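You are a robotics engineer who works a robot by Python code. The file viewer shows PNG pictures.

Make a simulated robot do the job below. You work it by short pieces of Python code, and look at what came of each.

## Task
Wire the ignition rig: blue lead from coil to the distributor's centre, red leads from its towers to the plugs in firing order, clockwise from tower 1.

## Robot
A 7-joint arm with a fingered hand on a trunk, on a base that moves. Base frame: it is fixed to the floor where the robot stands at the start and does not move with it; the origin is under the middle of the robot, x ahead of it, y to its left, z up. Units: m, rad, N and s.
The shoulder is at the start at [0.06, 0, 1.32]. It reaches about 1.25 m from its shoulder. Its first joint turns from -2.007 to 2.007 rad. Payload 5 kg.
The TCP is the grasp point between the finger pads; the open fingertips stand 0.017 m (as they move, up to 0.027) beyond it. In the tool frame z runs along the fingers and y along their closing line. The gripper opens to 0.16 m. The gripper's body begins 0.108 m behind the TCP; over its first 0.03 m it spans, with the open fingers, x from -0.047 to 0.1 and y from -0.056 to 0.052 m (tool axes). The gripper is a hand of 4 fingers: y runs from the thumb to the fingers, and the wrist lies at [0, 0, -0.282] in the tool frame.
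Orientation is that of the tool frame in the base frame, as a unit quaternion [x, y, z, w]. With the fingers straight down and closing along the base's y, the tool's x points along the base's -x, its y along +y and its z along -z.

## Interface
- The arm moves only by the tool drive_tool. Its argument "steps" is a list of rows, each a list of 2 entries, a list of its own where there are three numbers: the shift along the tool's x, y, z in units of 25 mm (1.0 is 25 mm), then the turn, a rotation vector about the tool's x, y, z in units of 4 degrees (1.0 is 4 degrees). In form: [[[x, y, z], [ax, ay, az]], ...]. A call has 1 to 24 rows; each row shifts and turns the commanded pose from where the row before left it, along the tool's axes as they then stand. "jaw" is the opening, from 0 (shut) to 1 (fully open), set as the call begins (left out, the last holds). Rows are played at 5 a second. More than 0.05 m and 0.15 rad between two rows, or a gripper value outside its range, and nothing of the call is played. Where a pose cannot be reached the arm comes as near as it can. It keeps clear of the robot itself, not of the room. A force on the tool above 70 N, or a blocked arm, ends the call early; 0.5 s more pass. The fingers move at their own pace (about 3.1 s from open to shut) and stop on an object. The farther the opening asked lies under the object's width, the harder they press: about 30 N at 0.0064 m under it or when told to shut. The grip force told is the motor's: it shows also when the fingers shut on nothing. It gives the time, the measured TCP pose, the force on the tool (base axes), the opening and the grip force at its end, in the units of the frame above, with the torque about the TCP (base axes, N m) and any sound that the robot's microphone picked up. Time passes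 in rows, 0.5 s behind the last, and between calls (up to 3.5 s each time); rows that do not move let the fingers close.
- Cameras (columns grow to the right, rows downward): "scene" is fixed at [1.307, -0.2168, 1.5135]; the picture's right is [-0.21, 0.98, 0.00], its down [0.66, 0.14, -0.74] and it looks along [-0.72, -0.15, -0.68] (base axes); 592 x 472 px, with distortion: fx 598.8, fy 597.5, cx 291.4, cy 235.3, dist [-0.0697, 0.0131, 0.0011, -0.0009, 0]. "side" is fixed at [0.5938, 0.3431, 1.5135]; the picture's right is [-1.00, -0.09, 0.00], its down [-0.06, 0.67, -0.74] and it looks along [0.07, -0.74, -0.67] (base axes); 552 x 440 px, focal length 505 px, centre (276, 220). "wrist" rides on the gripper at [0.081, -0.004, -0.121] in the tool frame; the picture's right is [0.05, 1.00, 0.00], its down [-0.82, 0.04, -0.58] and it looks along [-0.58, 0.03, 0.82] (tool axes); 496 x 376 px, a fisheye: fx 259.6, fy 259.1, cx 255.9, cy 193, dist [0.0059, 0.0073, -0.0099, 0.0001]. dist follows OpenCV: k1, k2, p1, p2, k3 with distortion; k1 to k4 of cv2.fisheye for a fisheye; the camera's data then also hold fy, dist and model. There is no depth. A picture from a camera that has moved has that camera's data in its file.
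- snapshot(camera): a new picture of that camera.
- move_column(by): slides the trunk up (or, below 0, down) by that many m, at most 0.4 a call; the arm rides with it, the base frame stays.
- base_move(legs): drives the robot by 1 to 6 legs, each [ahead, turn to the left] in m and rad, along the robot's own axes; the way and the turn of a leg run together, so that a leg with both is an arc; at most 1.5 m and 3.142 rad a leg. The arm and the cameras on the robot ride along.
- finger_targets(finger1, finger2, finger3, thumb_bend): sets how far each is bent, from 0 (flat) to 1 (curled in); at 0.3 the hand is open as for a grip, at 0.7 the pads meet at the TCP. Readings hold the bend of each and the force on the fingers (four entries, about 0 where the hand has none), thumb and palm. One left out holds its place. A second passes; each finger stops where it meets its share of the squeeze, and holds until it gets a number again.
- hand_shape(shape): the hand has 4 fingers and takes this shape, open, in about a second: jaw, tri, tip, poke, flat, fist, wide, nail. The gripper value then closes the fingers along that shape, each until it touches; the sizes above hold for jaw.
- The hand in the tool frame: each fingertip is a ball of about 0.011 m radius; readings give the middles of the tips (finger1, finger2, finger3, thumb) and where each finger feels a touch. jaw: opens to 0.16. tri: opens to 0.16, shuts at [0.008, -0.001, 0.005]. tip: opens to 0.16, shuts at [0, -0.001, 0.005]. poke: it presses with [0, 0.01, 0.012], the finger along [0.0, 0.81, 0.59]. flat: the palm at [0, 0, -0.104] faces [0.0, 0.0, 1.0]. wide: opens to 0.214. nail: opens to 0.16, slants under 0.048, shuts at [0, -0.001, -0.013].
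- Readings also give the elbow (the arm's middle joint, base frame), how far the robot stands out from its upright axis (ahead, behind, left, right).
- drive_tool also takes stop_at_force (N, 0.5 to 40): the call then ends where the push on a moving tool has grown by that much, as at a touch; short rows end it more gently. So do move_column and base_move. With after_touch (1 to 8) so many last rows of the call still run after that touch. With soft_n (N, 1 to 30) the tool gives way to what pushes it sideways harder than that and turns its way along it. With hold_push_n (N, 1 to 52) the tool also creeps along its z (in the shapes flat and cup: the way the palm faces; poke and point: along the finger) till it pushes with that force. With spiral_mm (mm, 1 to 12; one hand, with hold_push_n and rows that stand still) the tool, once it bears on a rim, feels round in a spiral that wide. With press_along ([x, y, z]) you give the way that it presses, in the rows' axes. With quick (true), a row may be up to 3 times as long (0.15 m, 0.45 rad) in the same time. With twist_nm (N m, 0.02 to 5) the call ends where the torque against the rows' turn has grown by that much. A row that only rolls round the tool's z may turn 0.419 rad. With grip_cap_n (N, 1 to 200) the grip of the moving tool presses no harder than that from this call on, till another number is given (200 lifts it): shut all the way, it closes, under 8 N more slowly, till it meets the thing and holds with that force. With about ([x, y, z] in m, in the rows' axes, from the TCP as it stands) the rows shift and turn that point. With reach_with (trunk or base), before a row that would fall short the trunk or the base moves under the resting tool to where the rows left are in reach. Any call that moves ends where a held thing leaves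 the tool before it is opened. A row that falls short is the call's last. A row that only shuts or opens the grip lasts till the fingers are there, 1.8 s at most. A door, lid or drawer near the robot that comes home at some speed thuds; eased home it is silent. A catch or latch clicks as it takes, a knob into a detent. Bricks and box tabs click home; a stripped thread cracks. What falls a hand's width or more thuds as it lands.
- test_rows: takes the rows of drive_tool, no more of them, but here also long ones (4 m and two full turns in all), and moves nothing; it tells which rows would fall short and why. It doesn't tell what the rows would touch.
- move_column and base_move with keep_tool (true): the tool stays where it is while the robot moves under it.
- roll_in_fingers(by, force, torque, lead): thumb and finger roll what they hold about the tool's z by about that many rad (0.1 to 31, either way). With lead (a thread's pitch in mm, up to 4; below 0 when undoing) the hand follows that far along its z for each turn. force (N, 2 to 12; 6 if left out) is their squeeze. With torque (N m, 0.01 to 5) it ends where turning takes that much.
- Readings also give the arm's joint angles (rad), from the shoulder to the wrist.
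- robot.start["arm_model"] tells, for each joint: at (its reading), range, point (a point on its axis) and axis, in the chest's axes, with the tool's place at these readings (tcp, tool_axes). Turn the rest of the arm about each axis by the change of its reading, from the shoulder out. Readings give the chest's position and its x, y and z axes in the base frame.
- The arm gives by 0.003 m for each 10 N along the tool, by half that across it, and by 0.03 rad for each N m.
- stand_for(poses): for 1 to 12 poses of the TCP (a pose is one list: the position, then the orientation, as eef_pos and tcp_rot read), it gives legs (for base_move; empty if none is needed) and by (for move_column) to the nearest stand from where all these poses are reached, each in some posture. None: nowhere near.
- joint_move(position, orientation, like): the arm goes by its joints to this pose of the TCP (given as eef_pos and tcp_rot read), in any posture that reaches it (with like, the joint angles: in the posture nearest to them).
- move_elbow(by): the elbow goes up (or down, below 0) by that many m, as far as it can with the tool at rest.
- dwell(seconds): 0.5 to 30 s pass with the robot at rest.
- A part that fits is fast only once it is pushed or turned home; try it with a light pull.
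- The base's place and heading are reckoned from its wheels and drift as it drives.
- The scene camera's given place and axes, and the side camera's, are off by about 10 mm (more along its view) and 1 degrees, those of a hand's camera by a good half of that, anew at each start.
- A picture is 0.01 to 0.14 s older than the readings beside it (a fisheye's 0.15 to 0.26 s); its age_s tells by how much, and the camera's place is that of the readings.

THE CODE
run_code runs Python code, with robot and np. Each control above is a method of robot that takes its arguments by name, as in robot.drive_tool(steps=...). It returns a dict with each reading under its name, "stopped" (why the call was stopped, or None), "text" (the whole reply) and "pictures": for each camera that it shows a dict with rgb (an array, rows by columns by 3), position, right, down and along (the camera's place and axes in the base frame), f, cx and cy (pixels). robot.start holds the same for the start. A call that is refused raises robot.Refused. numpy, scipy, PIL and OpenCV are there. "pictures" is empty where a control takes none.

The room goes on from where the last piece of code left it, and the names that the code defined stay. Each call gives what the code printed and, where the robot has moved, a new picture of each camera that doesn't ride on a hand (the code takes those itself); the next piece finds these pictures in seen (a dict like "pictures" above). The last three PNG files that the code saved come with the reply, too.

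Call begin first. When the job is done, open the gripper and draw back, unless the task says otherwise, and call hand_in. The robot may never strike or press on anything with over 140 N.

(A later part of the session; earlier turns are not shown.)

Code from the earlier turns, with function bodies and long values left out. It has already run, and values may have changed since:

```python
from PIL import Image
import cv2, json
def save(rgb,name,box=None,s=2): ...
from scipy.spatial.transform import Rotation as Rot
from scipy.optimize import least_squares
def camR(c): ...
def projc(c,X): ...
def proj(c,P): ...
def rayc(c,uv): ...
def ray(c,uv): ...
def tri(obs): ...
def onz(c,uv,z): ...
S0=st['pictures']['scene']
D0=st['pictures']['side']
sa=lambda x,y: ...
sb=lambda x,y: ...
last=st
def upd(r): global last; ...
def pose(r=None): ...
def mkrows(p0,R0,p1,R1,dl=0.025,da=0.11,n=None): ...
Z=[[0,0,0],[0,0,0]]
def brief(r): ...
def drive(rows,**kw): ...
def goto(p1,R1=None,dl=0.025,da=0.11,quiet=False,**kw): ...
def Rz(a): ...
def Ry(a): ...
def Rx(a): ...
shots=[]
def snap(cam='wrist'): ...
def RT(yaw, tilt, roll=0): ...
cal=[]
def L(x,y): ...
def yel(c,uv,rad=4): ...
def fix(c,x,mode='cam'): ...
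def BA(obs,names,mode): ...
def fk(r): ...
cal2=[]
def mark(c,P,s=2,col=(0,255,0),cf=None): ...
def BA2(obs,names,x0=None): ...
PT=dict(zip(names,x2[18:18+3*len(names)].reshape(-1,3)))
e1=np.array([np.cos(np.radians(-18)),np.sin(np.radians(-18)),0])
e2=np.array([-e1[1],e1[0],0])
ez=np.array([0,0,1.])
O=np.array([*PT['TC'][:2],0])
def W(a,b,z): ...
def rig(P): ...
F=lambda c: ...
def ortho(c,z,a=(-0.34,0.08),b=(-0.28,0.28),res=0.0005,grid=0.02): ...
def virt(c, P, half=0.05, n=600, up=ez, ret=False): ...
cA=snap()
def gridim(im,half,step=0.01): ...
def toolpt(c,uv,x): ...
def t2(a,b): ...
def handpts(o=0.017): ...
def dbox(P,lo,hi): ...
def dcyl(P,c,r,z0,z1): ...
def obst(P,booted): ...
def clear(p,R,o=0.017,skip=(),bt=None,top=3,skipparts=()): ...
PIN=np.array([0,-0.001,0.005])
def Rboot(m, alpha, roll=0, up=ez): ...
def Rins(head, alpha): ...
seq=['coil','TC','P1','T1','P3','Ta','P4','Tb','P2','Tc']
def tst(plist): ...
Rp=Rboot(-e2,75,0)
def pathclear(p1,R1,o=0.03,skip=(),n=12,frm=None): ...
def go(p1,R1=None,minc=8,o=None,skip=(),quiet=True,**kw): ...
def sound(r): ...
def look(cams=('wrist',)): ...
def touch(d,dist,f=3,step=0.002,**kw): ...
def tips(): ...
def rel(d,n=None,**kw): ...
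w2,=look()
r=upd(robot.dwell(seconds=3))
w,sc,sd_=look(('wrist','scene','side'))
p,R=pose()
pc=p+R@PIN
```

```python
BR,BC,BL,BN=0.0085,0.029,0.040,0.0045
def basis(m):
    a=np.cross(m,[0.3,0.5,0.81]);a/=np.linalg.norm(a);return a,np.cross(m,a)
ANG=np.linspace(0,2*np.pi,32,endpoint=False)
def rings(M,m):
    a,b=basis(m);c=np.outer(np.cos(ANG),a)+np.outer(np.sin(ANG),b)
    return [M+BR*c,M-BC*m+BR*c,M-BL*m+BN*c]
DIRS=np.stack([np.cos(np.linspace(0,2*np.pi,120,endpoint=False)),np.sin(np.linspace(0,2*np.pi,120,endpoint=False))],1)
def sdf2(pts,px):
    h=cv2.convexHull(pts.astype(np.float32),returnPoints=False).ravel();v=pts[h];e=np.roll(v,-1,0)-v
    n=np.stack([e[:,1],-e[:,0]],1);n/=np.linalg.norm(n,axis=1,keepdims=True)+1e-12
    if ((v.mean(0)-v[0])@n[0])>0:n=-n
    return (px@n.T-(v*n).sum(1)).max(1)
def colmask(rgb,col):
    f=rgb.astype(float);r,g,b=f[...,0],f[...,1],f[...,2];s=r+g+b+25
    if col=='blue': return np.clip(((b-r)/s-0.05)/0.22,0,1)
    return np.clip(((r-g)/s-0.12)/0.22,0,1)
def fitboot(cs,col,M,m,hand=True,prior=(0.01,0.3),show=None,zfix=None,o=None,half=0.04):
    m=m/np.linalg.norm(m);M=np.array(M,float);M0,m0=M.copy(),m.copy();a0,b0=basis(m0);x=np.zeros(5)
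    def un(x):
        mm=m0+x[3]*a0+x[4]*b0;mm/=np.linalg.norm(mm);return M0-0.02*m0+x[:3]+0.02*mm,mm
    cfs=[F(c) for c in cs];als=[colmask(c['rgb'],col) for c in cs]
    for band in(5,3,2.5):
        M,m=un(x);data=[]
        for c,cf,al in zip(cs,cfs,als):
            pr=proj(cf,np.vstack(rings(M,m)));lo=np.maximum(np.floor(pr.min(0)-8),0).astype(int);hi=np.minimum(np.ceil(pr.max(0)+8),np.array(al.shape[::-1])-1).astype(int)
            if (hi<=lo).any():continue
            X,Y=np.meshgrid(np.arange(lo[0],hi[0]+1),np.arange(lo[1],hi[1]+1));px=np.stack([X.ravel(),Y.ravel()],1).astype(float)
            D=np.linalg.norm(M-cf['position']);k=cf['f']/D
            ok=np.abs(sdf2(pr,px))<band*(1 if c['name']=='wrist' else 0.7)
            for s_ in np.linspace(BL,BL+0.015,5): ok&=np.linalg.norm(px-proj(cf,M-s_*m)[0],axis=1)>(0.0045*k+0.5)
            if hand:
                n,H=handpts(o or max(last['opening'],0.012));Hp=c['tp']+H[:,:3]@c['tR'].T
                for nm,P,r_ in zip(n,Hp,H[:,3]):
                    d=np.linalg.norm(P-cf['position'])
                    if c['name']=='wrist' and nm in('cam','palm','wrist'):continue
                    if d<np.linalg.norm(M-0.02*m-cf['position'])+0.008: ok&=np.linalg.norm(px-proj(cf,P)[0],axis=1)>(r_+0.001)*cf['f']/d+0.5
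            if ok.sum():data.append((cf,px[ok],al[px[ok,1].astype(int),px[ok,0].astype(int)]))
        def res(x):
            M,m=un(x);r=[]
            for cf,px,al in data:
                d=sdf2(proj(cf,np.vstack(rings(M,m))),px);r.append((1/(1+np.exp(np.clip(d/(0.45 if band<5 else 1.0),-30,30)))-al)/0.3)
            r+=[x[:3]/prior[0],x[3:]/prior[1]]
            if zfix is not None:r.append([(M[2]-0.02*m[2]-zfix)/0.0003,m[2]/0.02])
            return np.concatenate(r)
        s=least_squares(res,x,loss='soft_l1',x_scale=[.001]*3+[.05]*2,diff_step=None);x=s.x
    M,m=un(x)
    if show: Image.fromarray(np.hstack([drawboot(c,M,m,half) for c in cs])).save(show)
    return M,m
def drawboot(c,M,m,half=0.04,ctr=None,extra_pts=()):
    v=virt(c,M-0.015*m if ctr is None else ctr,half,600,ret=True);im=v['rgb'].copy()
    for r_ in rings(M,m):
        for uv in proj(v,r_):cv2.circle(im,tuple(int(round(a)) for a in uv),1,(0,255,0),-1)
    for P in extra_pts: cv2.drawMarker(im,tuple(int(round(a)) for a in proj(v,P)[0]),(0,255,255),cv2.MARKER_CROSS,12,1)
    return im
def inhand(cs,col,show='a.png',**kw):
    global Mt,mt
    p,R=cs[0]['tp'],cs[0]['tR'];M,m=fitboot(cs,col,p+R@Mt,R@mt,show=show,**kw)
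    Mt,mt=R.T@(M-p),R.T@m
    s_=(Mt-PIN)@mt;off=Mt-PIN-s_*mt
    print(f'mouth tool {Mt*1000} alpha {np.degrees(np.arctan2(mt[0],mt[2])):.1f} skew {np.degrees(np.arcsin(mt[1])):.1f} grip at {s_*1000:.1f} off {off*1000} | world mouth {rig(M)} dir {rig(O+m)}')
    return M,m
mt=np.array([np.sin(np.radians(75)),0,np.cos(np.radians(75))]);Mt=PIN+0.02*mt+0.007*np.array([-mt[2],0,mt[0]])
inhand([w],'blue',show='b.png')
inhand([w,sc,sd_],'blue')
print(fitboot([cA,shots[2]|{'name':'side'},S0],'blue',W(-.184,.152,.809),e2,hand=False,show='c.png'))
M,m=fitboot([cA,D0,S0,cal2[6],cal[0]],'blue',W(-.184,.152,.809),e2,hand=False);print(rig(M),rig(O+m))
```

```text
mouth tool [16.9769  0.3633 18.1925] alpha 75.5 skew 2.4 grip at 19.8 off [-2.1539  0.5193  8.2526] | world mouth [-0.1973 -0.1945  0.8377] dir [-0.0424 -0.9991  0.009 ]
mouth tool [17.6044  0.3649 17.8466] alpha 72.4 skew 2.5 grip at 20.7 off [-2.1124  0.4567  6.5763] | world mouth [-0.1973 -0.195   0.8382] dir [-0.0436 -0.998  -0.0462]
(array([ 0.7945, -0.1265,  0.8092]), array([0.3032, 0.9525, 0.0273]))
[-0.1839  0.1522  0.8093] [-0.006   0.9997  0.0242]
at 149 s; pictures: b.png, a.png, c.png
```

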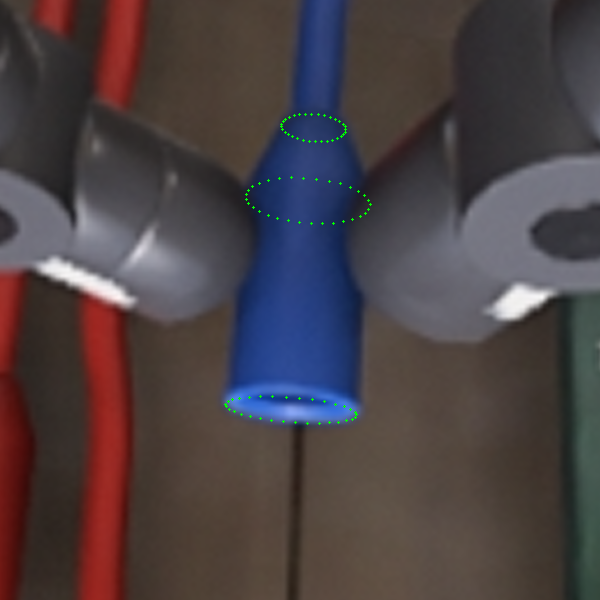

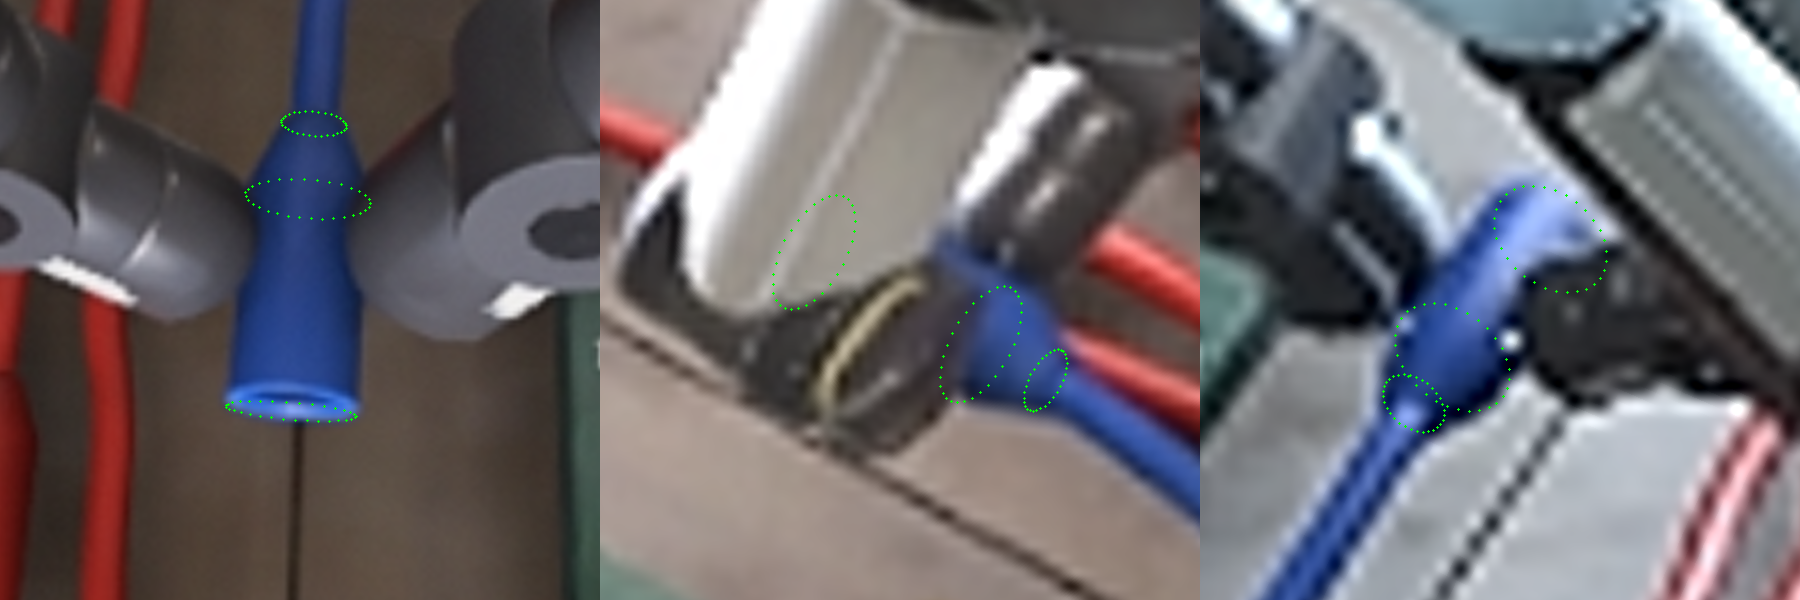

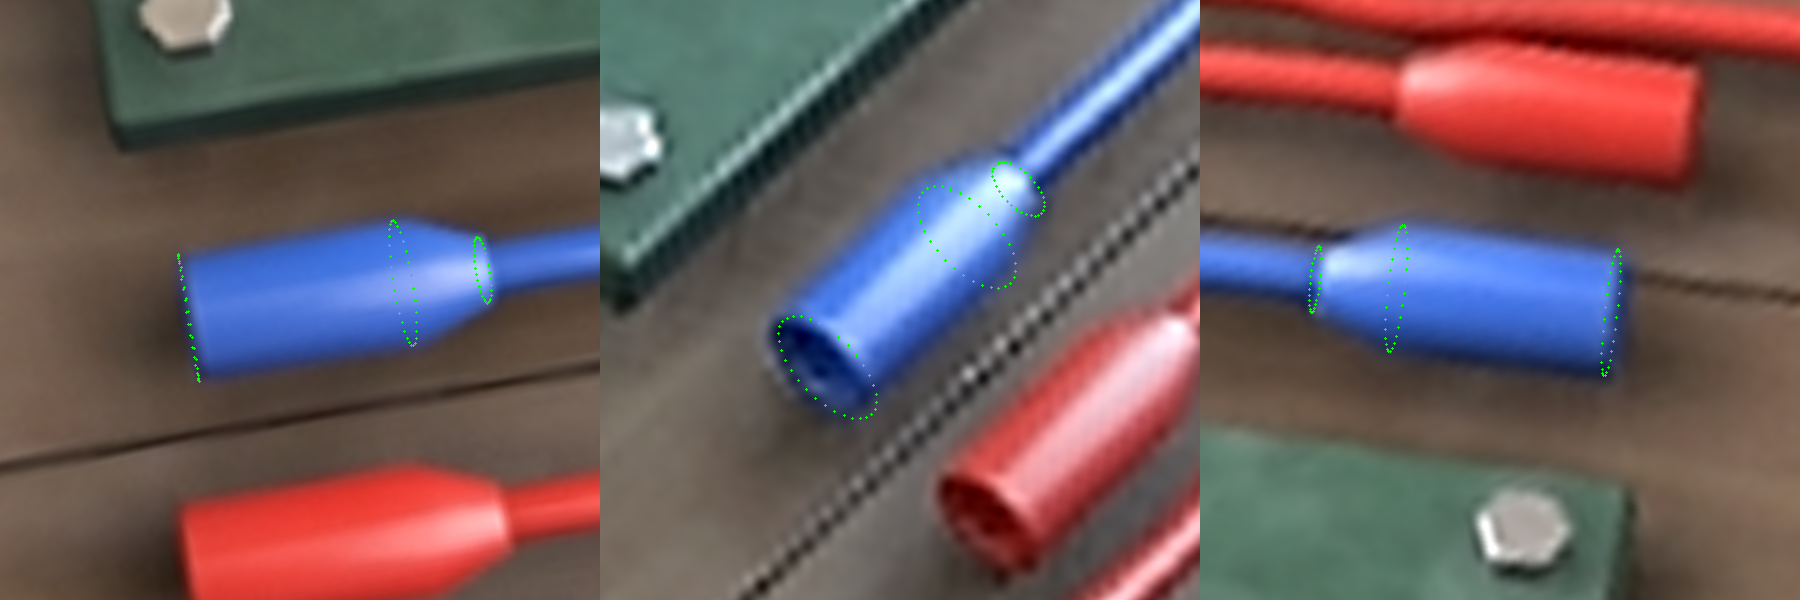

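```python
ZT=0.800
def gop(P,R=None,**kw):
    if R is None:R=pose()[1]
    return go(P-R@PIN,R,**kw)
gop(W(-.205,-.15,.92),Rp,minc=3,dl=0.012)
R1=Rz(0)@Rot.from_rotvec(e1*np.radians(35)).as_matrix()@Rp
print(rig(O+R1@mt))
gop(W(-.21,-.07,.99),R1,dl=0.012,da=0.06)
w,sc,sd_=look(('wrist','scene','side'))
inhand([w,sc,sd_],'blue');print(last['finger forces'],last['opening'])
save(w['rgb'],'b.png')
```

```text
at [-0.2052 -0.149   0.9193] err 1.2mm 0.1deg clr (15.8, 't', 'P4', np.float64(0.0)) F [-0.8, -0.1, 0.2] q [0.651, 1.0, 0.246, 1.587, -0.792, 0.674, -2.693] stopped in row 7: the held thing left the tool; the commanded pose is now the measured one {'heard': 'thud', 'stopped in row 7': 'the held thing left the tool; the commanded pose is now the measured one'}
Traceback (most recent call last):
  File "code23", line 6, in <module>
    gop(W(-.205,-.15,.92),Rp,minc=3,dl=0.012)
    ~~~^^^^^^^^^^^^^^^^^^^^^^^^^^^^^^^^^^^^^^
  File "code23", line 5, in gop
    return go(P-R@PIN,R,**kw)
  File "code17", line 12, in go
    if r['stopped'] and 'stop_at_force' not in kw: raise Exception(r['text'])
                                                   ^^^^^^^^^^^^^^^^^^^^^^^^^^
Exception: clock: 151.5
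eef_pos: [0.6807, -0.4049, 0.9241]
tcp_rot: [-0.583, 0.802, -0.076, -0.106]
contact_force: [-0.8, -0.1, 0.2]
ft_torque: [0.01, 0.0, 0.01]
opening: 0.0006
finger_force: 1.6
shape: tip
bend: [0.03, 0.7, 0.05, 0.7]
finger forces: [0.1, 0.0, 0.0, 0.1, 0.0, 0.1]
fingertips: [[0.0308, 0.1231, -0.0139], [-0.0002, 0.0102, 0.0067], [-0.0297, 0.1199, -0.0109], [-0.0005, -0.0126, 0.0039]]
joint angles: [0.651, 1.0, 0.246, 1.587, -0.792, 0.674, -2.693]
elbow: [0.4162, -0.262, 1.556]
joints allow a turn about the tool's z of: [6.283, -0.524]
trunk travel left (down, up): [-0.675, 0.315]
robot x, y, heading: [-0.0046, 0.0023, -0.001]
stands out: [0.763, 0.31, 0.35, 0.471]
chest position: [-0.0001, -0.0011, 1.3191]
chest axes: [[1.0, 0.0, -0.0001], [0.0, 1.0, 0.0], [0.0001, 0.0, 1.0]]
heard: thud
stopped in row 7: the held thing left the tool; the commanded pose is now the measured one
at 152 s; pictures: scene, side
```

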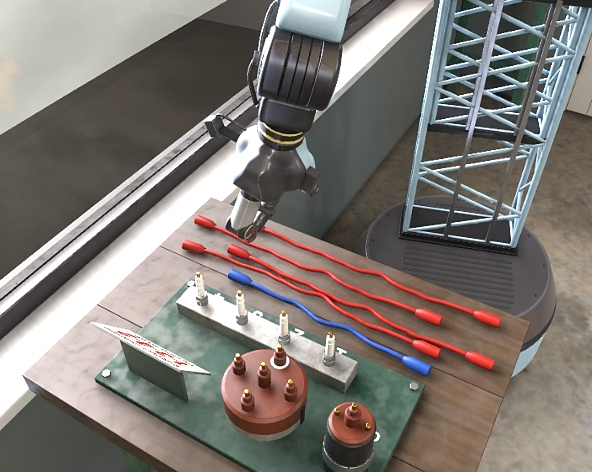

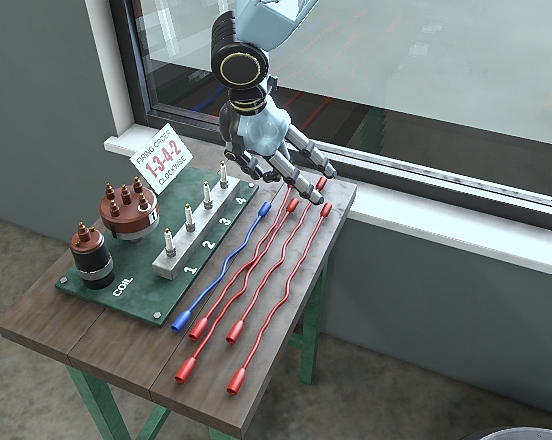

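```python
mishaps=['blue boot slipped from first pinch, fell ~10 cm back to table']
go(W(-.25,-.10,1.0),Rp)
go(W(-.25,-.05,1.0),RT(-18,0)@Rz(0));go(W(-.22,0.0,1.04),RT(-108,0))
upd(robot.hand_shape(shape='nail'))
ims=[];NS={}
for j in(0.28,0.17,0.10):
    drive([Z]*2,jaw=j,grip_cap_n=200);r=drive([Z]*3);w,sd_=look(('wrist','side'));NS[j]=w
    print(j,r['opening'],r['fingertips'])
    ims.append((virt(w,w['tp']-0.02*w['tR'][:,2],0.08,600,up=-w['tR'][:,0]),virt(sd_,w['tp']+0.03*ez,0.1)))
Image.fromarray(np.hstack([i[0] for i in ims])).save('a.png')
Image.fromarray(np.hstack([i[1] for i in ims])).save('b.png')
# picture of the plane x=0.012 of the tool, with a 1 cm grid
def toolplane(c,x=0.012,res=0.00025):
    Y=np.arange(-0.1,0.1,res);Zz=np.arange(-0.08,0.04,res);YY,ZZ=np.meshgrid(Y,Zz)
    P=c['tp']+np.stack([np.full(YY.size,x),YY.ravel(),ZZ.ravel()],1)@c['tR'].T
    uv=proj(F(c),P).reshape(*YY.shape,2).astype(np.float32);im=cv2.remap(c['rgb'],uv[...,0],uv[...,1],cv2.INTER_CUBIC)
    for g in np.arange(-0.09,0.1,0.01):
        i=int(round((g+0.1)/res));im[::4,i]=(255,255,0);cv2.putText(im,f'{g*1000:.0f}',(i+2,12),0,0.4,(0,255,255),1)
    for g in np.arange(-0.07,0.04,0.01):
        i=int(round((g+0.08)/res));im[i,::4]=(255,255,0);cv2.putText(im,f'{g*1000:.0f}',(2,i-2),0,0.4,(0,255,255),1)
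    return im
Image.fromarray(np.vstack([np.hstack([toolplane(NS[0.28]),toolplane(NS[0.17])]),np.hstack([toolplane(NS[0.10]),toolplane(shots[3])])])).save('c.png')
```

```text
at [-0.2492 -0.1008  0.9956] err 0.7mm 0.3deg clr (65.4, 't', 'P4', np.float64(0.0)) F [-0.1, 0.6, -0.3] q [0.625, 0.82, 0.272, 1.768, -0.768, 0.686, -2.635]  
at [-0.2509 -0.0505  0.9942] err 1.4mm 0.3deg clr (141.0, 'ttip', 'P3', np.float64(0.0)) F [-0.4, 0.1, 1.2] q [0.555, 0.796, 0.134, 1.761, -0.175, 0.597, -1.569]  
at [-0.221  -0.0005  1.0349] err 0.5mm 0.3deg clr (117.5, 'i3', 'T1', np.float64(0.73)) F [-0.9, 1.0, 0.4] q [0.195, 0.782, -0.26, 1.686, 0.284, 0.71, -0.286]  
0.28 0.0431 [[0.0296, 0.1226, -0.0135], [0.0005, 0.0332, -0.0115], [-0.0299, 0.1246, -0.0151], [0.0002, -0.0346, -0.0132]]
0.17 0.0275 [[0.0297, 0.1253, -0.0153], [0.0008, 0.0246, -0.0122], [-0.03, 0.1229, -0.0131], [0.0008, -0.0266, -0.0138]]
0.1 0.0161 [[0.0302, 0.1235, -0.0133], [-0.0003, 0.018, -0.0123], [-0.0298, 0.1252, -0.0149], [-0.0001, -0.021, -0.0139]]
Traceback (most recent call last):
  File "code24", line 23, in <module>
    Image.fromarray(np.vstack([np.hstack([toolplane(NS[0.28]),toolplane(NS[0.17])]),np.hstack([toolplane(NS[0.10]),toolplane(shots[3])])])).save('c.png')
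                                          ~~~~~~~~~^^^^^^^^^^
  File "code24", line 21, in toolplane
    i=int(round((g+0.08)/res));im[i,::4]=(255,255,0);cv2.putText(im,f'{g*1000:.0f}',(2,i-2),0,0.4,(0,255,255),1)
                               ~~^^^^^^^
IndexError: index 480 is out of bounds for axis 0 with size 480
at 170 s; pictures: scene, side, a.png, b.png
```

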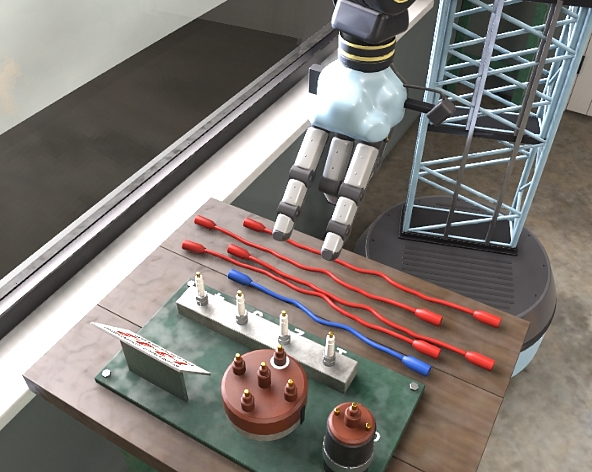

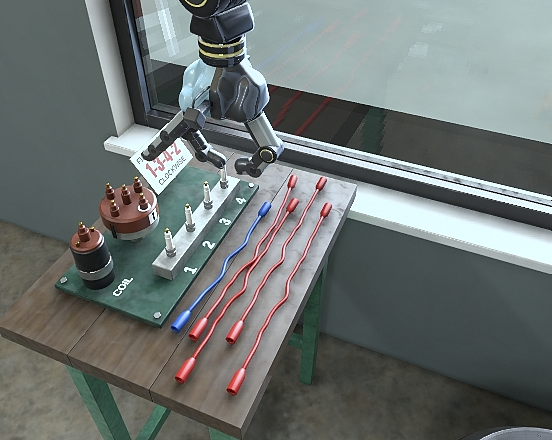

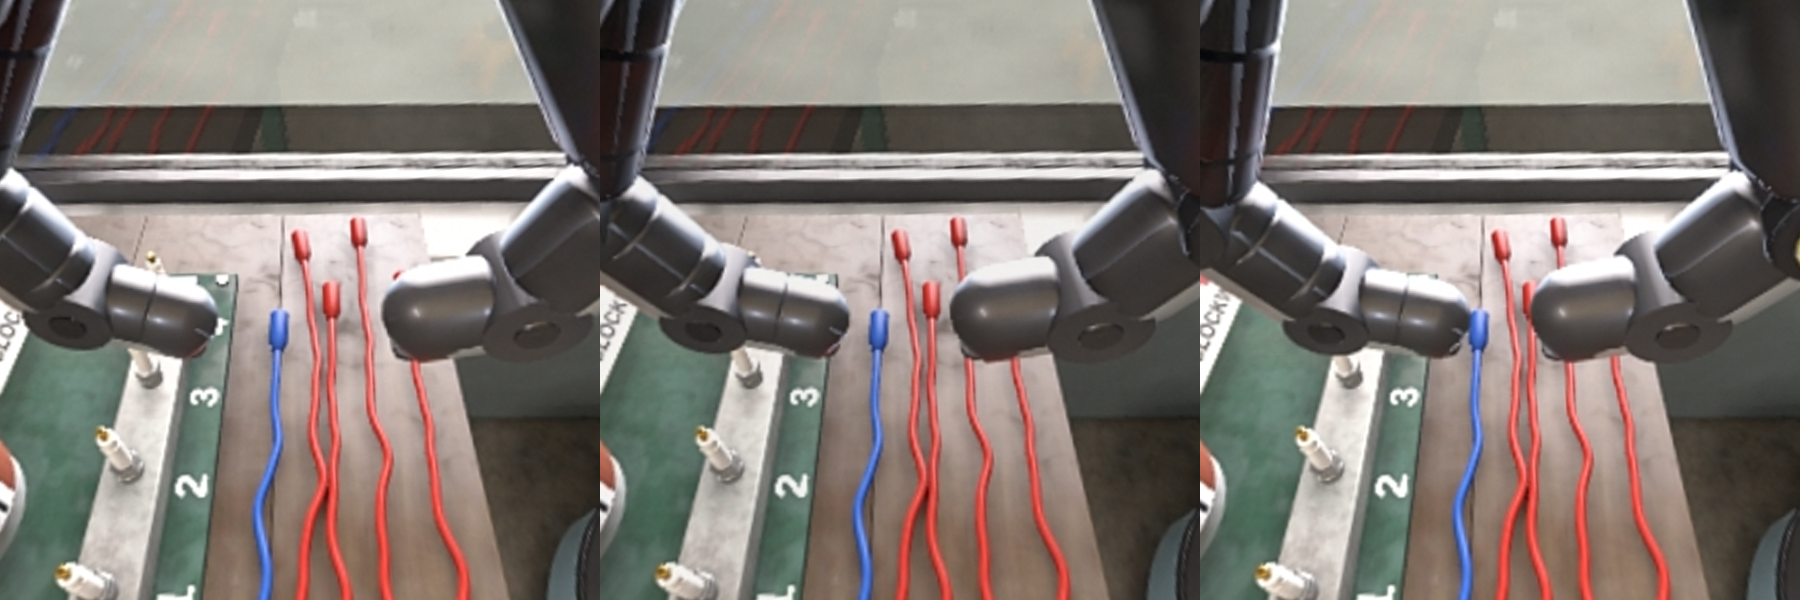

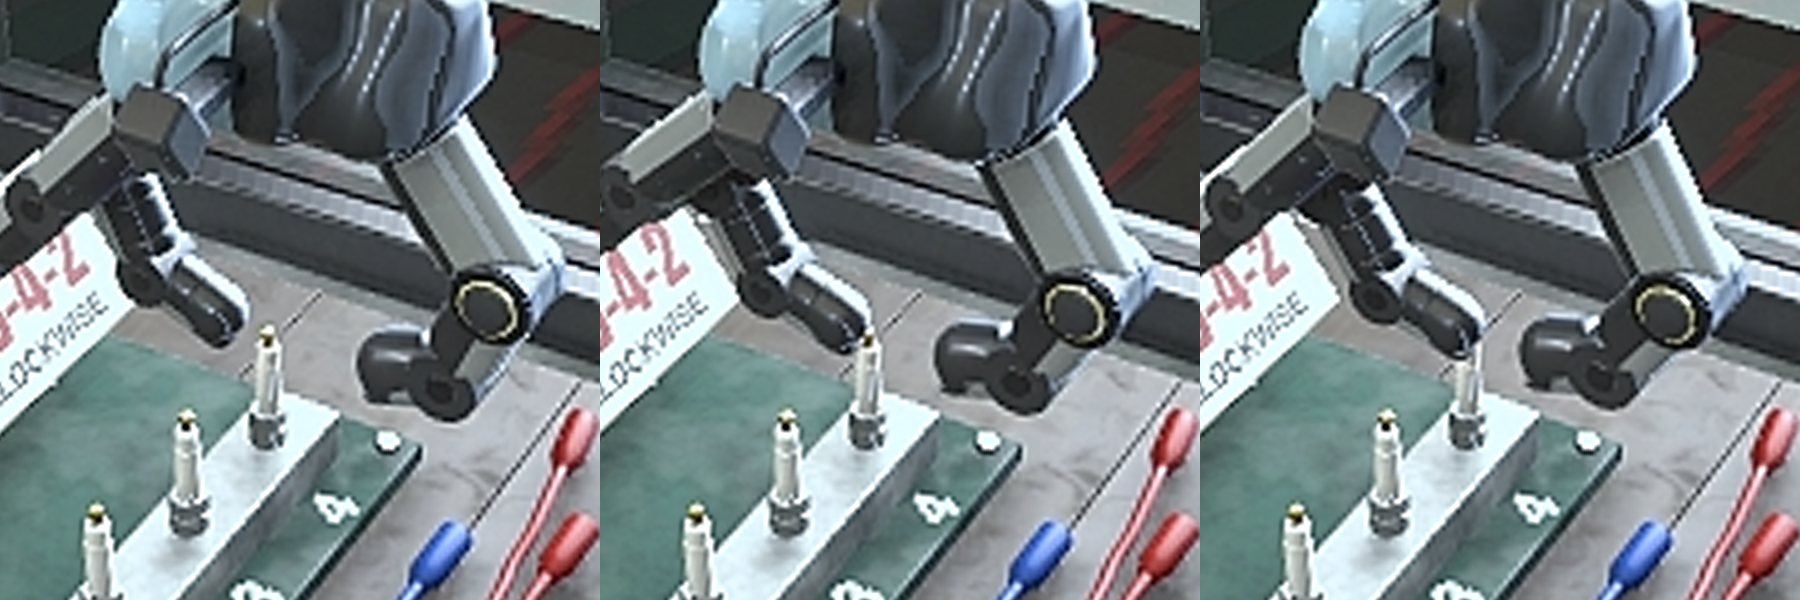

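```python
def toolplane(c,x=0.012,res=0.00025):
    Y=np.arange(-0.1,0.1,res);Zz=np.arange(-0.08,0.04,res);YY,ZZ=np.meshgrid(Y,Zz)
    P=c['tp']+np.stack([np.full(YY.size,x),YY.ravel(),ZZ.ravel()],1)@c['tR'].T
    uv=proj(F(c),P).reshape(*YY.shape,2).astype(np.float32);im=cv2.remap(c['rgb'],uv[...,0],uv[...,1],cv2.INTER_CUBIC)
    im=(255*(im/255.)**0.6).astype(np.uint8)
    for g in np.arange(-9,10)*0.01:
        i=int(round((g+0.1)/res));im[::4,i]=(255,255,0);cv2.putText(im,f'{g*1000:.0f}',(i+2,12),0,0.4,(0,0,255),1)
    for g in np.arange(-7,4)*0.01:
        i=int(round((g+0.08)/res));im[i,::4]=(255,255,0);cv2.putText(im,f'{g*1000:.0f}',(2,i-2),0,0.4,(0,0,255),1)
    return im
Image.fromarray(np.vstack([np.hstack([toolplane(NS[0.28]),toolplane(NS[0.17])]),np.hstack([toolplane(NS[0.10]),toolplane(shots[3])])])).save('c.png')
w,=look()
Image.fromarray(ortho(w,0.8085,(-0.36,-0.13),(-0.30,0.28),0.0004)).save('a.png')
```

```text
at 171 s; pictures: scene, side, c.png, a.png
```

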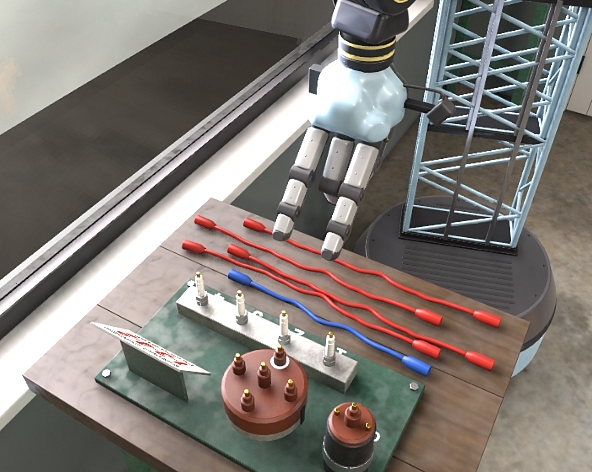

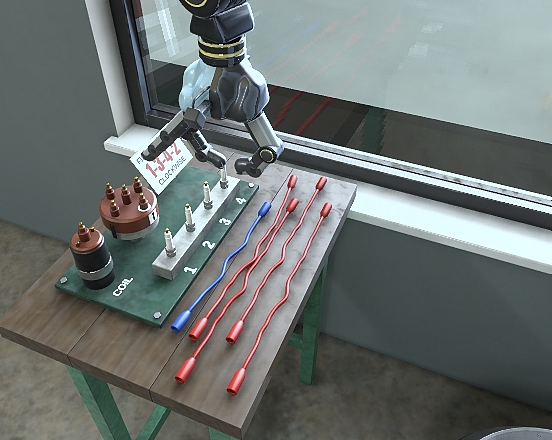

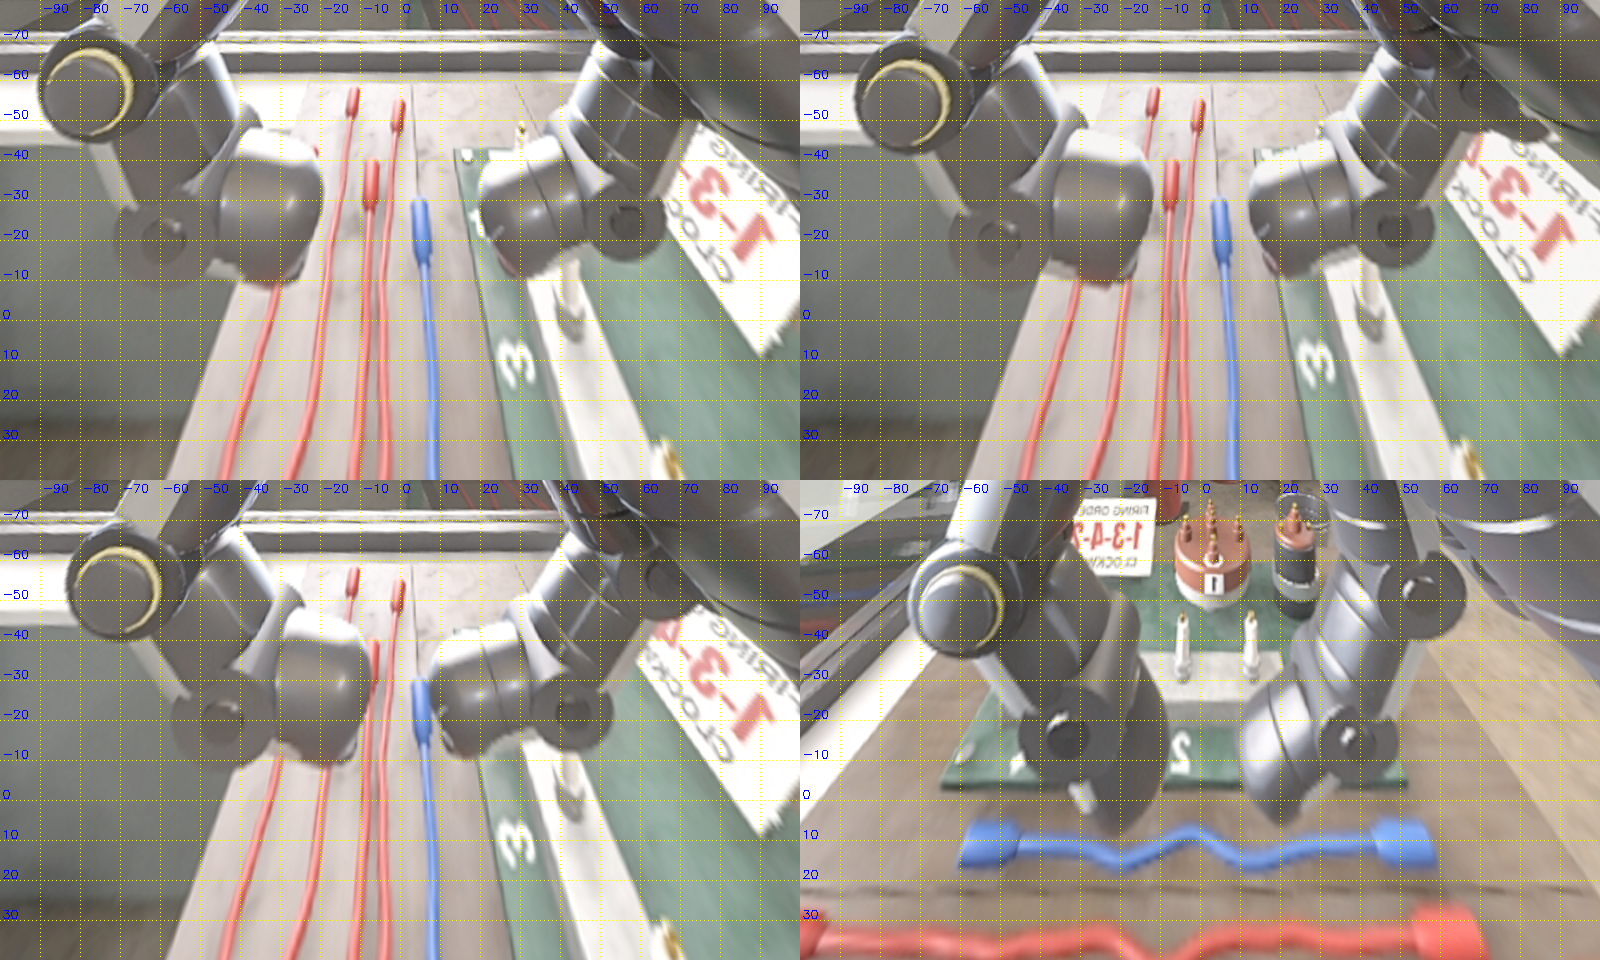

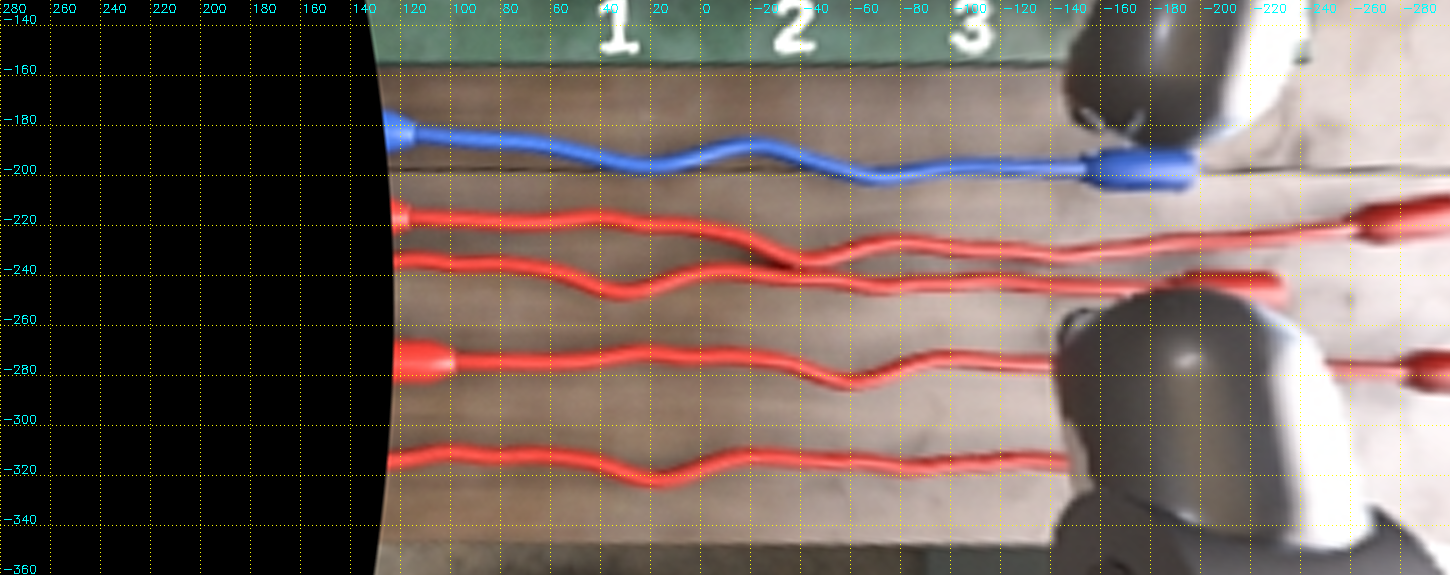

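```python
def handpts(o=0.017):
    h=o/2;S=[]
    def cap(n,a,b,ra,rb,k=5,first=True):
        for t in np.linspace(0,1,k)[0 if first else 1:]:S.append((n,*(np.array(a)*(1-t)+np.array(b)*t),ra*(1-t)+rb*t))
    ft=(0,h+.010,.006);fd=(0,h+.028,-.014);fp=(0,.055+.6*(h-.01),-.052);fm=(0,.037,-.105)
    tt=(0,-h-.012,.004);td=(0,-h-.024,-.017);tp=(0,-.058-.5*(h-.01),-.051);tm=(0,-.04,-.11)
    S.append(('ftip',*ft,.0105));S.append(('ttip',*tt,.0125))
    for x in(-.007,.007):S.append(('nail',x,ft[1],.0175,.001));S.append(('nail',x,tt[1]-.002,.0175,.001))
    cap('f',ft,fd,.0105,.012,3,False);cap('f',fd,fp,.012,.014);cap('f',fp,fm,.014,.014)
    cap('t',tt,td,.0125,.015,3,False);cap('t',td,tp,.015,.017);cap('t',tp,tm,.016,.016)
    for x,n in((.03,'i1'),(-.03,'i3')):
        cap(n,(x,.037,-.105),(x,.123,-.0135),.014,.0115,10);S.append((n,x,.11,-.003,.0115));S.append((n,x,.095,-.025,.012))
    for x in(-.028,0,.028):
        for y in(-.033,0,.03):
            for z in(-.126,-.15):S.append(('palm',x,y,z,.023))
    cap('cam',(.05,0,-.125),(.085,-.004,-.125),.012,.02,4)
    cap('wrist',(0,0,-.17),(0,0,-.23),.04,.05,4);S.append(('wrist',0,0,-.282,.07))
    return [s[0] for s in S],np.array([s[1:] for s in S])
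TIPS=(('ftip','table'),('ttip','table'),('nail','table'))
for al in(15,25,35):
    print('alpha',al);bt=set()
    print('      ',' '.join(f'{h:4d}' for h in range(-180,180,15)))
    for k in seq:
        row=[]
        for h in range(-180,180,15):
            R=Rins(h,al);p=PT[k]+0.006*ez-R@PIN
            row.append(clear(p,R,0.024,(k,),bt)[0][0])
        print(f'{k:6s}',' '.join(f'{v:4.0f}' for v in row));bt.add(k)
upd(robot.hand_shape(shape='tip'));drive([Z]*2,jaw=0.05);drive([Z]*2)
Rv=RT(-108,0)
gop(W(-.20,.133,.98),Rv);gop(W(-.186,.133,.87),Rv)
w,sc,sd_=look(('wrist','scene','side'))
M,m=fitboot([w,sc,sd_],'blue',W(-.183,.154,.8087),e2,zfix=.8087,show='b.png');print(rig(M),rig(O+m))
Image.fromarray(ortho(w,0.8087,(-0.28,-0.13),(0.08,0.29),0.0002,0.01)).save('a.png')
```

```text
alpha 15
       -180 -165 -150 -135 -120 -105  -90  -75  -60  -45  -30  -15    0   15   30   45   60   75   90  105  120  135  150  165
coil      8   14   18   20   23   24   24   24   22   19   17   16   16   17   18   20   23   24   24   24   22   18    8   -1
TC        3    4    8   12    6    5    3    5    8   12   -0  -19    4  -16    7   12    6    5    4    5    8   11    6    4
P1       23   16   -6  -12  -11   -9  -10  -16  -16  -11   -0   16   26   26   29   26   18   13   17   24   29   36   17    5
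T1       18   12   -3    4   -4  -13  -15   -8    0   -4  -13   -0  -11   16   10    4   -2   -9  -15  -16  -11   -2    7   14
P3       22   25   28   14    4    0   10  -10   -7  -12   -4   -9   12    0   24   34   42   50   51   50   44   35   27   22
Ta      -16   -8    0    6   12   18   17   10    2   -8  -12   -9  -15  -16  -11   -2    7   -6   12   -1  -10   -8   -4  -13
P4        4   -0    6   17    4    0    4   12   17   16    9    2    6   12   22   34   42   48   51   46   40   33   25   15
Tb        8   10    2   -9  -13   -9  -15  -16  -10   -2    7    5  -20   -1  -14   -7   -5  -14  -15   -8    0    6   12    0
P2        4   -1    6   14   -1   -9  -16  -14  -16  -20    8    2    4    0    7   18   31   27   23   12    0   -3    7   -9
Tc      -15  -16  -11   -9  -12   -4    8   -1  -10   -7   -4  -13  -15   -8  -10   -7    1   -5   12   -6    2   -9  -12   -9
alpha 25
       -180 -165 -150 -135 -120 -105  -90  -75  -60  -45  -30  -15    0   15   30   45   60   75   90  105  120  135  150  165
coil      3   16   18   21   23   24   24   24   22   20   18   16   16   16   18   21   24   24   24   24   23   15    3   -6
TC        3    3    7   10    6    5    3    4    7   10   -6  -20   -1  -11    7   10    6    5    4    5    7   10    5    5
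P1       18   10  -11  -17  -12  -12   -8  -18  -16  -14    4   21   26   24   26   26   20   11   10   18   25   19    8    0
T1       18    9   -7    2   -7  -14  -14   -7    0   -8  -13   -5   -8   16   11    4   -1   -7  -14  -19  -14   -5    4   12
P3       22   23   14   -4   -0   -3    8  -13  -13  -13   -8   -9    9    4   25   31   38   47   51   49   42   32   24   20
Ta      -15   -7   -3    4   10   17   17   11    4   -4  -14  -11  -14  -19  -14   -5    1   -6    6   -7  -13   -5   -7  -14
P4        7   -3   -1   10   -0   -3    1   12   21   13    1   -1    9   13   25   36   40   39   34   38   40   35   28   19
Tb        6   12    4   -3  -15  -11  -15  -19  -14   -5    4   -2  -18   -7  -13   -6   -7  -15  -14   -6    0    4   11   -3
P2        7   -3   -2   10   -6  -13  -13  -15  -17  -15    1   -1    8   -2   -1   10   24   28   23   17    4   -6   -3   -9
Tc      -14  -19  -14   -5  -15  -11    2   -7  -13   -5   -7  -15  -14   -7  -13   -5    0   -6   12  -10    4   -4  -15  -11
alpha 35
       -180 -165 -150 -135 -120 -105  -90  -75  -60  -45  -30  -15    0   15   30   45   60   75   90  105  120  135  150  165
coil     -2   12   17   20   22   24   24   24   23   21   18   16   16   16   18   20   23   24   24   24   24   14   -2  -12
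TC        3   -2    8   10    6    5    3    4    8    0  -10  -20   -8   -7    7   10    6    5    3    5    7   10    6    5
P1       -2   -2  -11  -16  -16  -17   -4  -18  -18  -13    8   26   26   22   22   26   22   11    5   10   21    2    0   -4
T1       14    5   -8    0   -9  -15  -14   -5   -0  -12  -14  -10   -4   17   10    3   -2   -6  -13  -17  -17   -8    1    9
P3       16   21    7  -19   -8   -7    2  -16  -18  -16  -14   -9    5    9   21   26   34   43   51   48   37   28   21   17
Ta      -14   -5   -9   -2    9   16   16   12    3   -2  -11  -16  -13  -17  -17   -8   -4   -6    2  -11  -12   -5   -9  -15
P4       12   -3   -8    2   -4   -7   -3    8   18    4   -6   -4   10   15   29   35   14   -3   -9   -4   13   34   27   17
Tb        4   12    6   -2  -11  -17  -13  -17  -17   -8    2   -7  -16  -11  -12   -5   -9  -15  -13   -5    0    3   10   -5
P2       -3  -18  -11   -2  -12  -18  -18  -18  -17  -10   -6   -1   10   -2   -8    2   17   18    4   19    8   -7  -11   -9
Tc      -13  -17  -17   -8  -11  -16  -12  -12  -12   -5   -9  -15  -13  -12  -12   -5   -6   -6    8  -10    6   -2  -11  -16
at [-0.1988  0.1309  0.9804] err 2.5mm 0.3deg clr (78.2, 'i3', 'coil', np.float64(1.0)) F [-0.9, -0.2, -0.7] q [0.028, 0.897, -0.244, 1.597, 0.3, 0.688, -0.103]  
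at [-0.186   0.1333  0.8692] err 0.8mm 0.2deg clr (22.3, 'i3', 'coilb', np.float64(1.0)) F [0.6, 0.5, 0.0] q [0.061, 1.082, -0.199, 1.503, 0.319, 0.593, -0.112]  
[-0.1808  0.1543  0.8101] [0.0698 0.9969 0.0377]
at 180 s; pictures: scene, side, b.png, a.png
```

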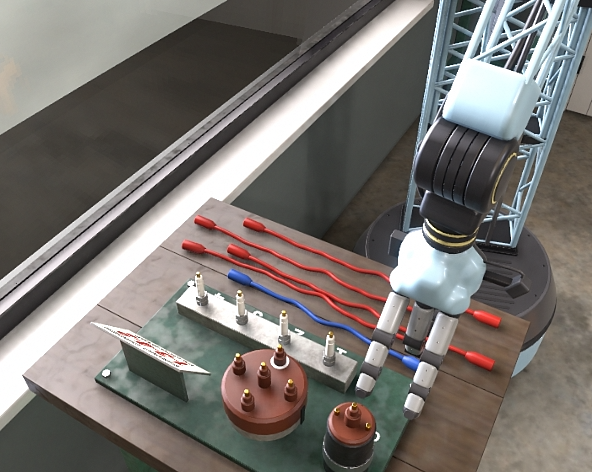

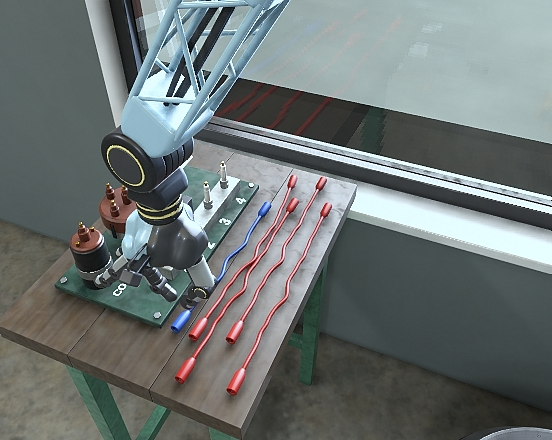

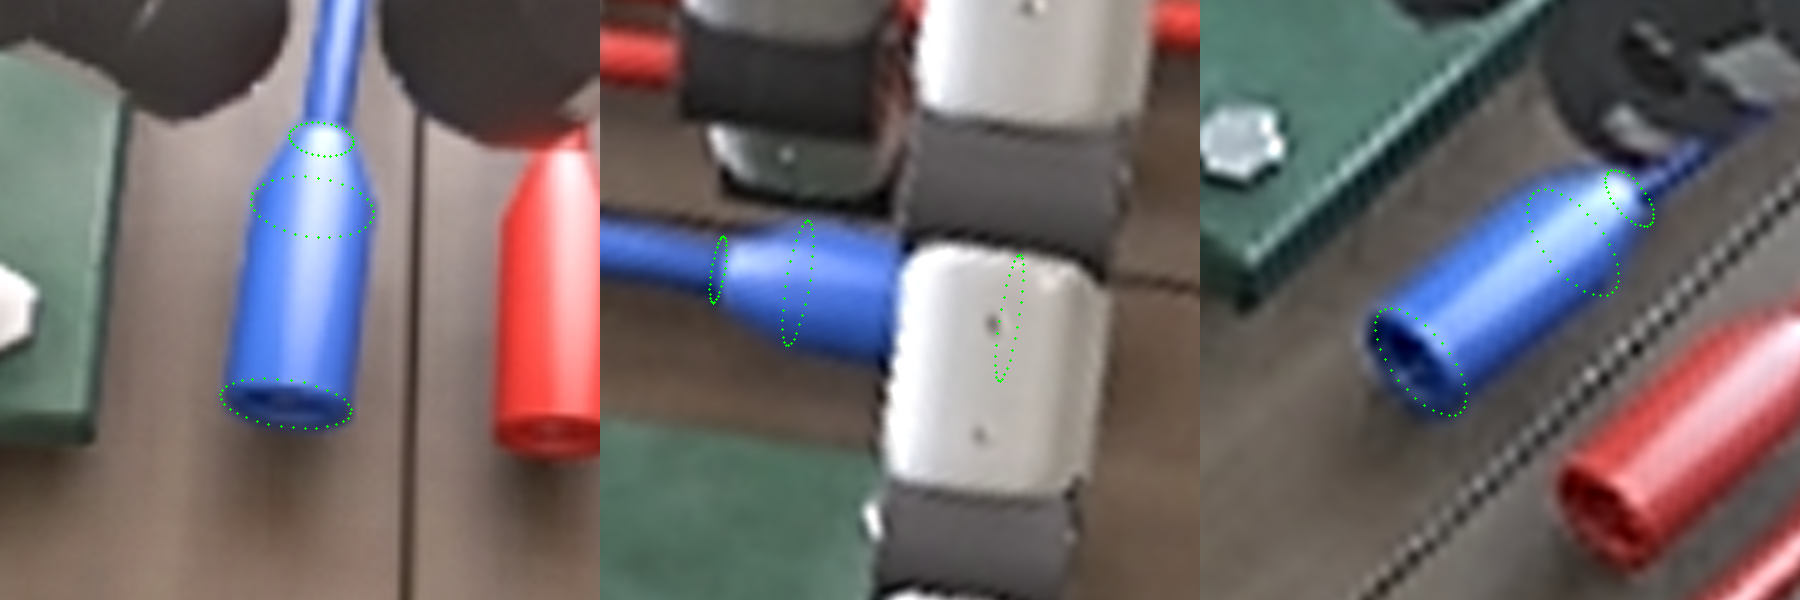

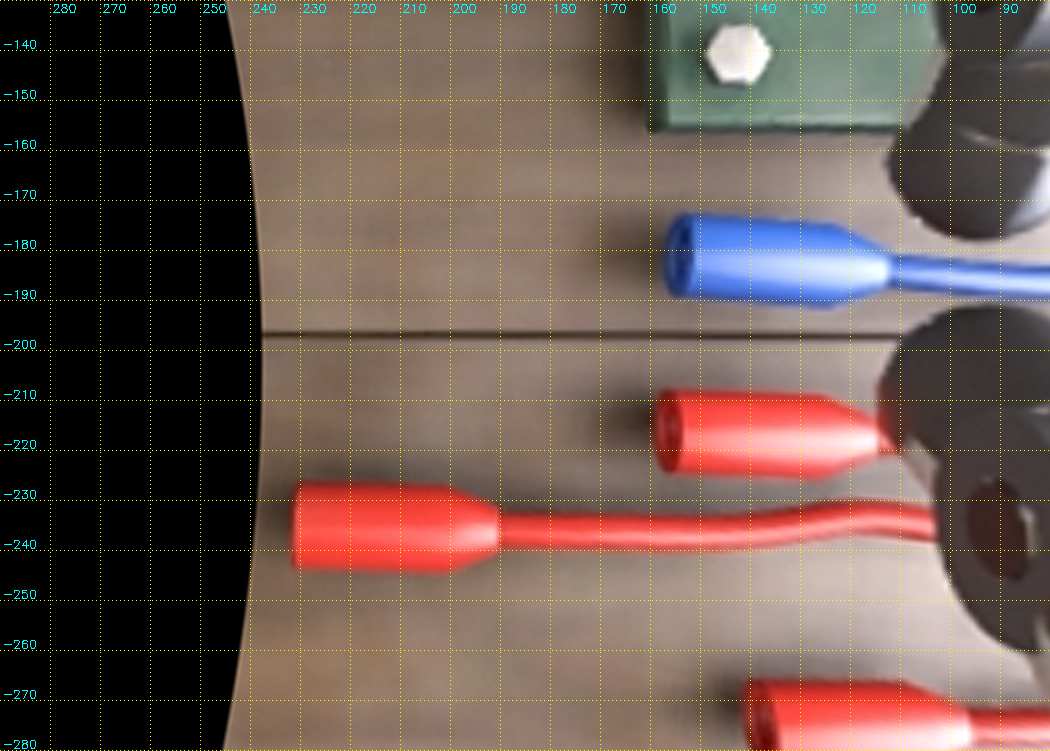

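```python
drive([Z]*2,jaw=0.03);print(last['opening'])
gop(W(-.1815,.137,.835),Rv,minc=2)
touch(-ez,0.018,2,0.0015);print(tips())
p,R=pose();r=drive(mkrows(p,R,p+0.06*e2,R,n=15),hold_push_n=2);brief(r);print(tips())
w,=look()
Image.fromarray(ortho(w,0.8087,(-0.28,-0.13),(0.08,0.29),0.0002,0.01)).save('a.png')
```

```text
0.0054
at [-0.1816  0.1369  0.8343] err 0.7mm 0.5deg clr (9.3, 'nail', 'board', np.float64(1.0)) F [-0.7, -0.2, 0.1] q [0.063, 1.14, -0.192, 1.47, 0.323, 0.559, -0.106]  
touch: moved 12.5 pin [-0.1809  0.1378  0.8218] F [0.2, 0.3, 1.7] ff [0.0, 0.0, 0.1, 0.0, 1.3, 0.0] op 0.0055 | stopped in row 11: the force on the tool changed by as much as was asked; the commanded pose now lies on the row's line, as far along as the tool got {'touch': [None, None, None, [-0.0016, -0.0069, 0.0111]], 'stopped in row 11': "the force on the tool changed by as much as was asked; the commanded pose now lies on the row's line, as far along as the tool got"}
[[-0.0548  0.1677  0.8421]
 [-0.1687  0.1374  0.8212]
 [-0.0551  0.1077  0.8433]
 [-0.1951  0.1375  0.8222]]
clock:187.5 | eef_pos:[0.812, -0.0837, 0.8251] | contact_force:[0.2, -1.5, 2.2] | ft_torque:[0.0, 0.01, 0.0] | opening:0.0042 | finger_force:0.0 | finger forces:[0.0, 1.5, 0.0, 0.0, 1.1, 0.0] | stopped: None | {'touch': [None, [-0.0013, 0.0059, 0.0131], None, [-0.0005, -0.007, 0.0122]], "joints allow a turn about the tool's z of": [3.491, -3.84]}
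[[-0.0555  0.2285  0.8404]
 [-0.1683  0.1981  0.8181]
 [-0.0557  0.1685  0.8415]
 [-0.1957  0.198   0.8205]]
at 188 s; pictures: scene, side, a.png
```

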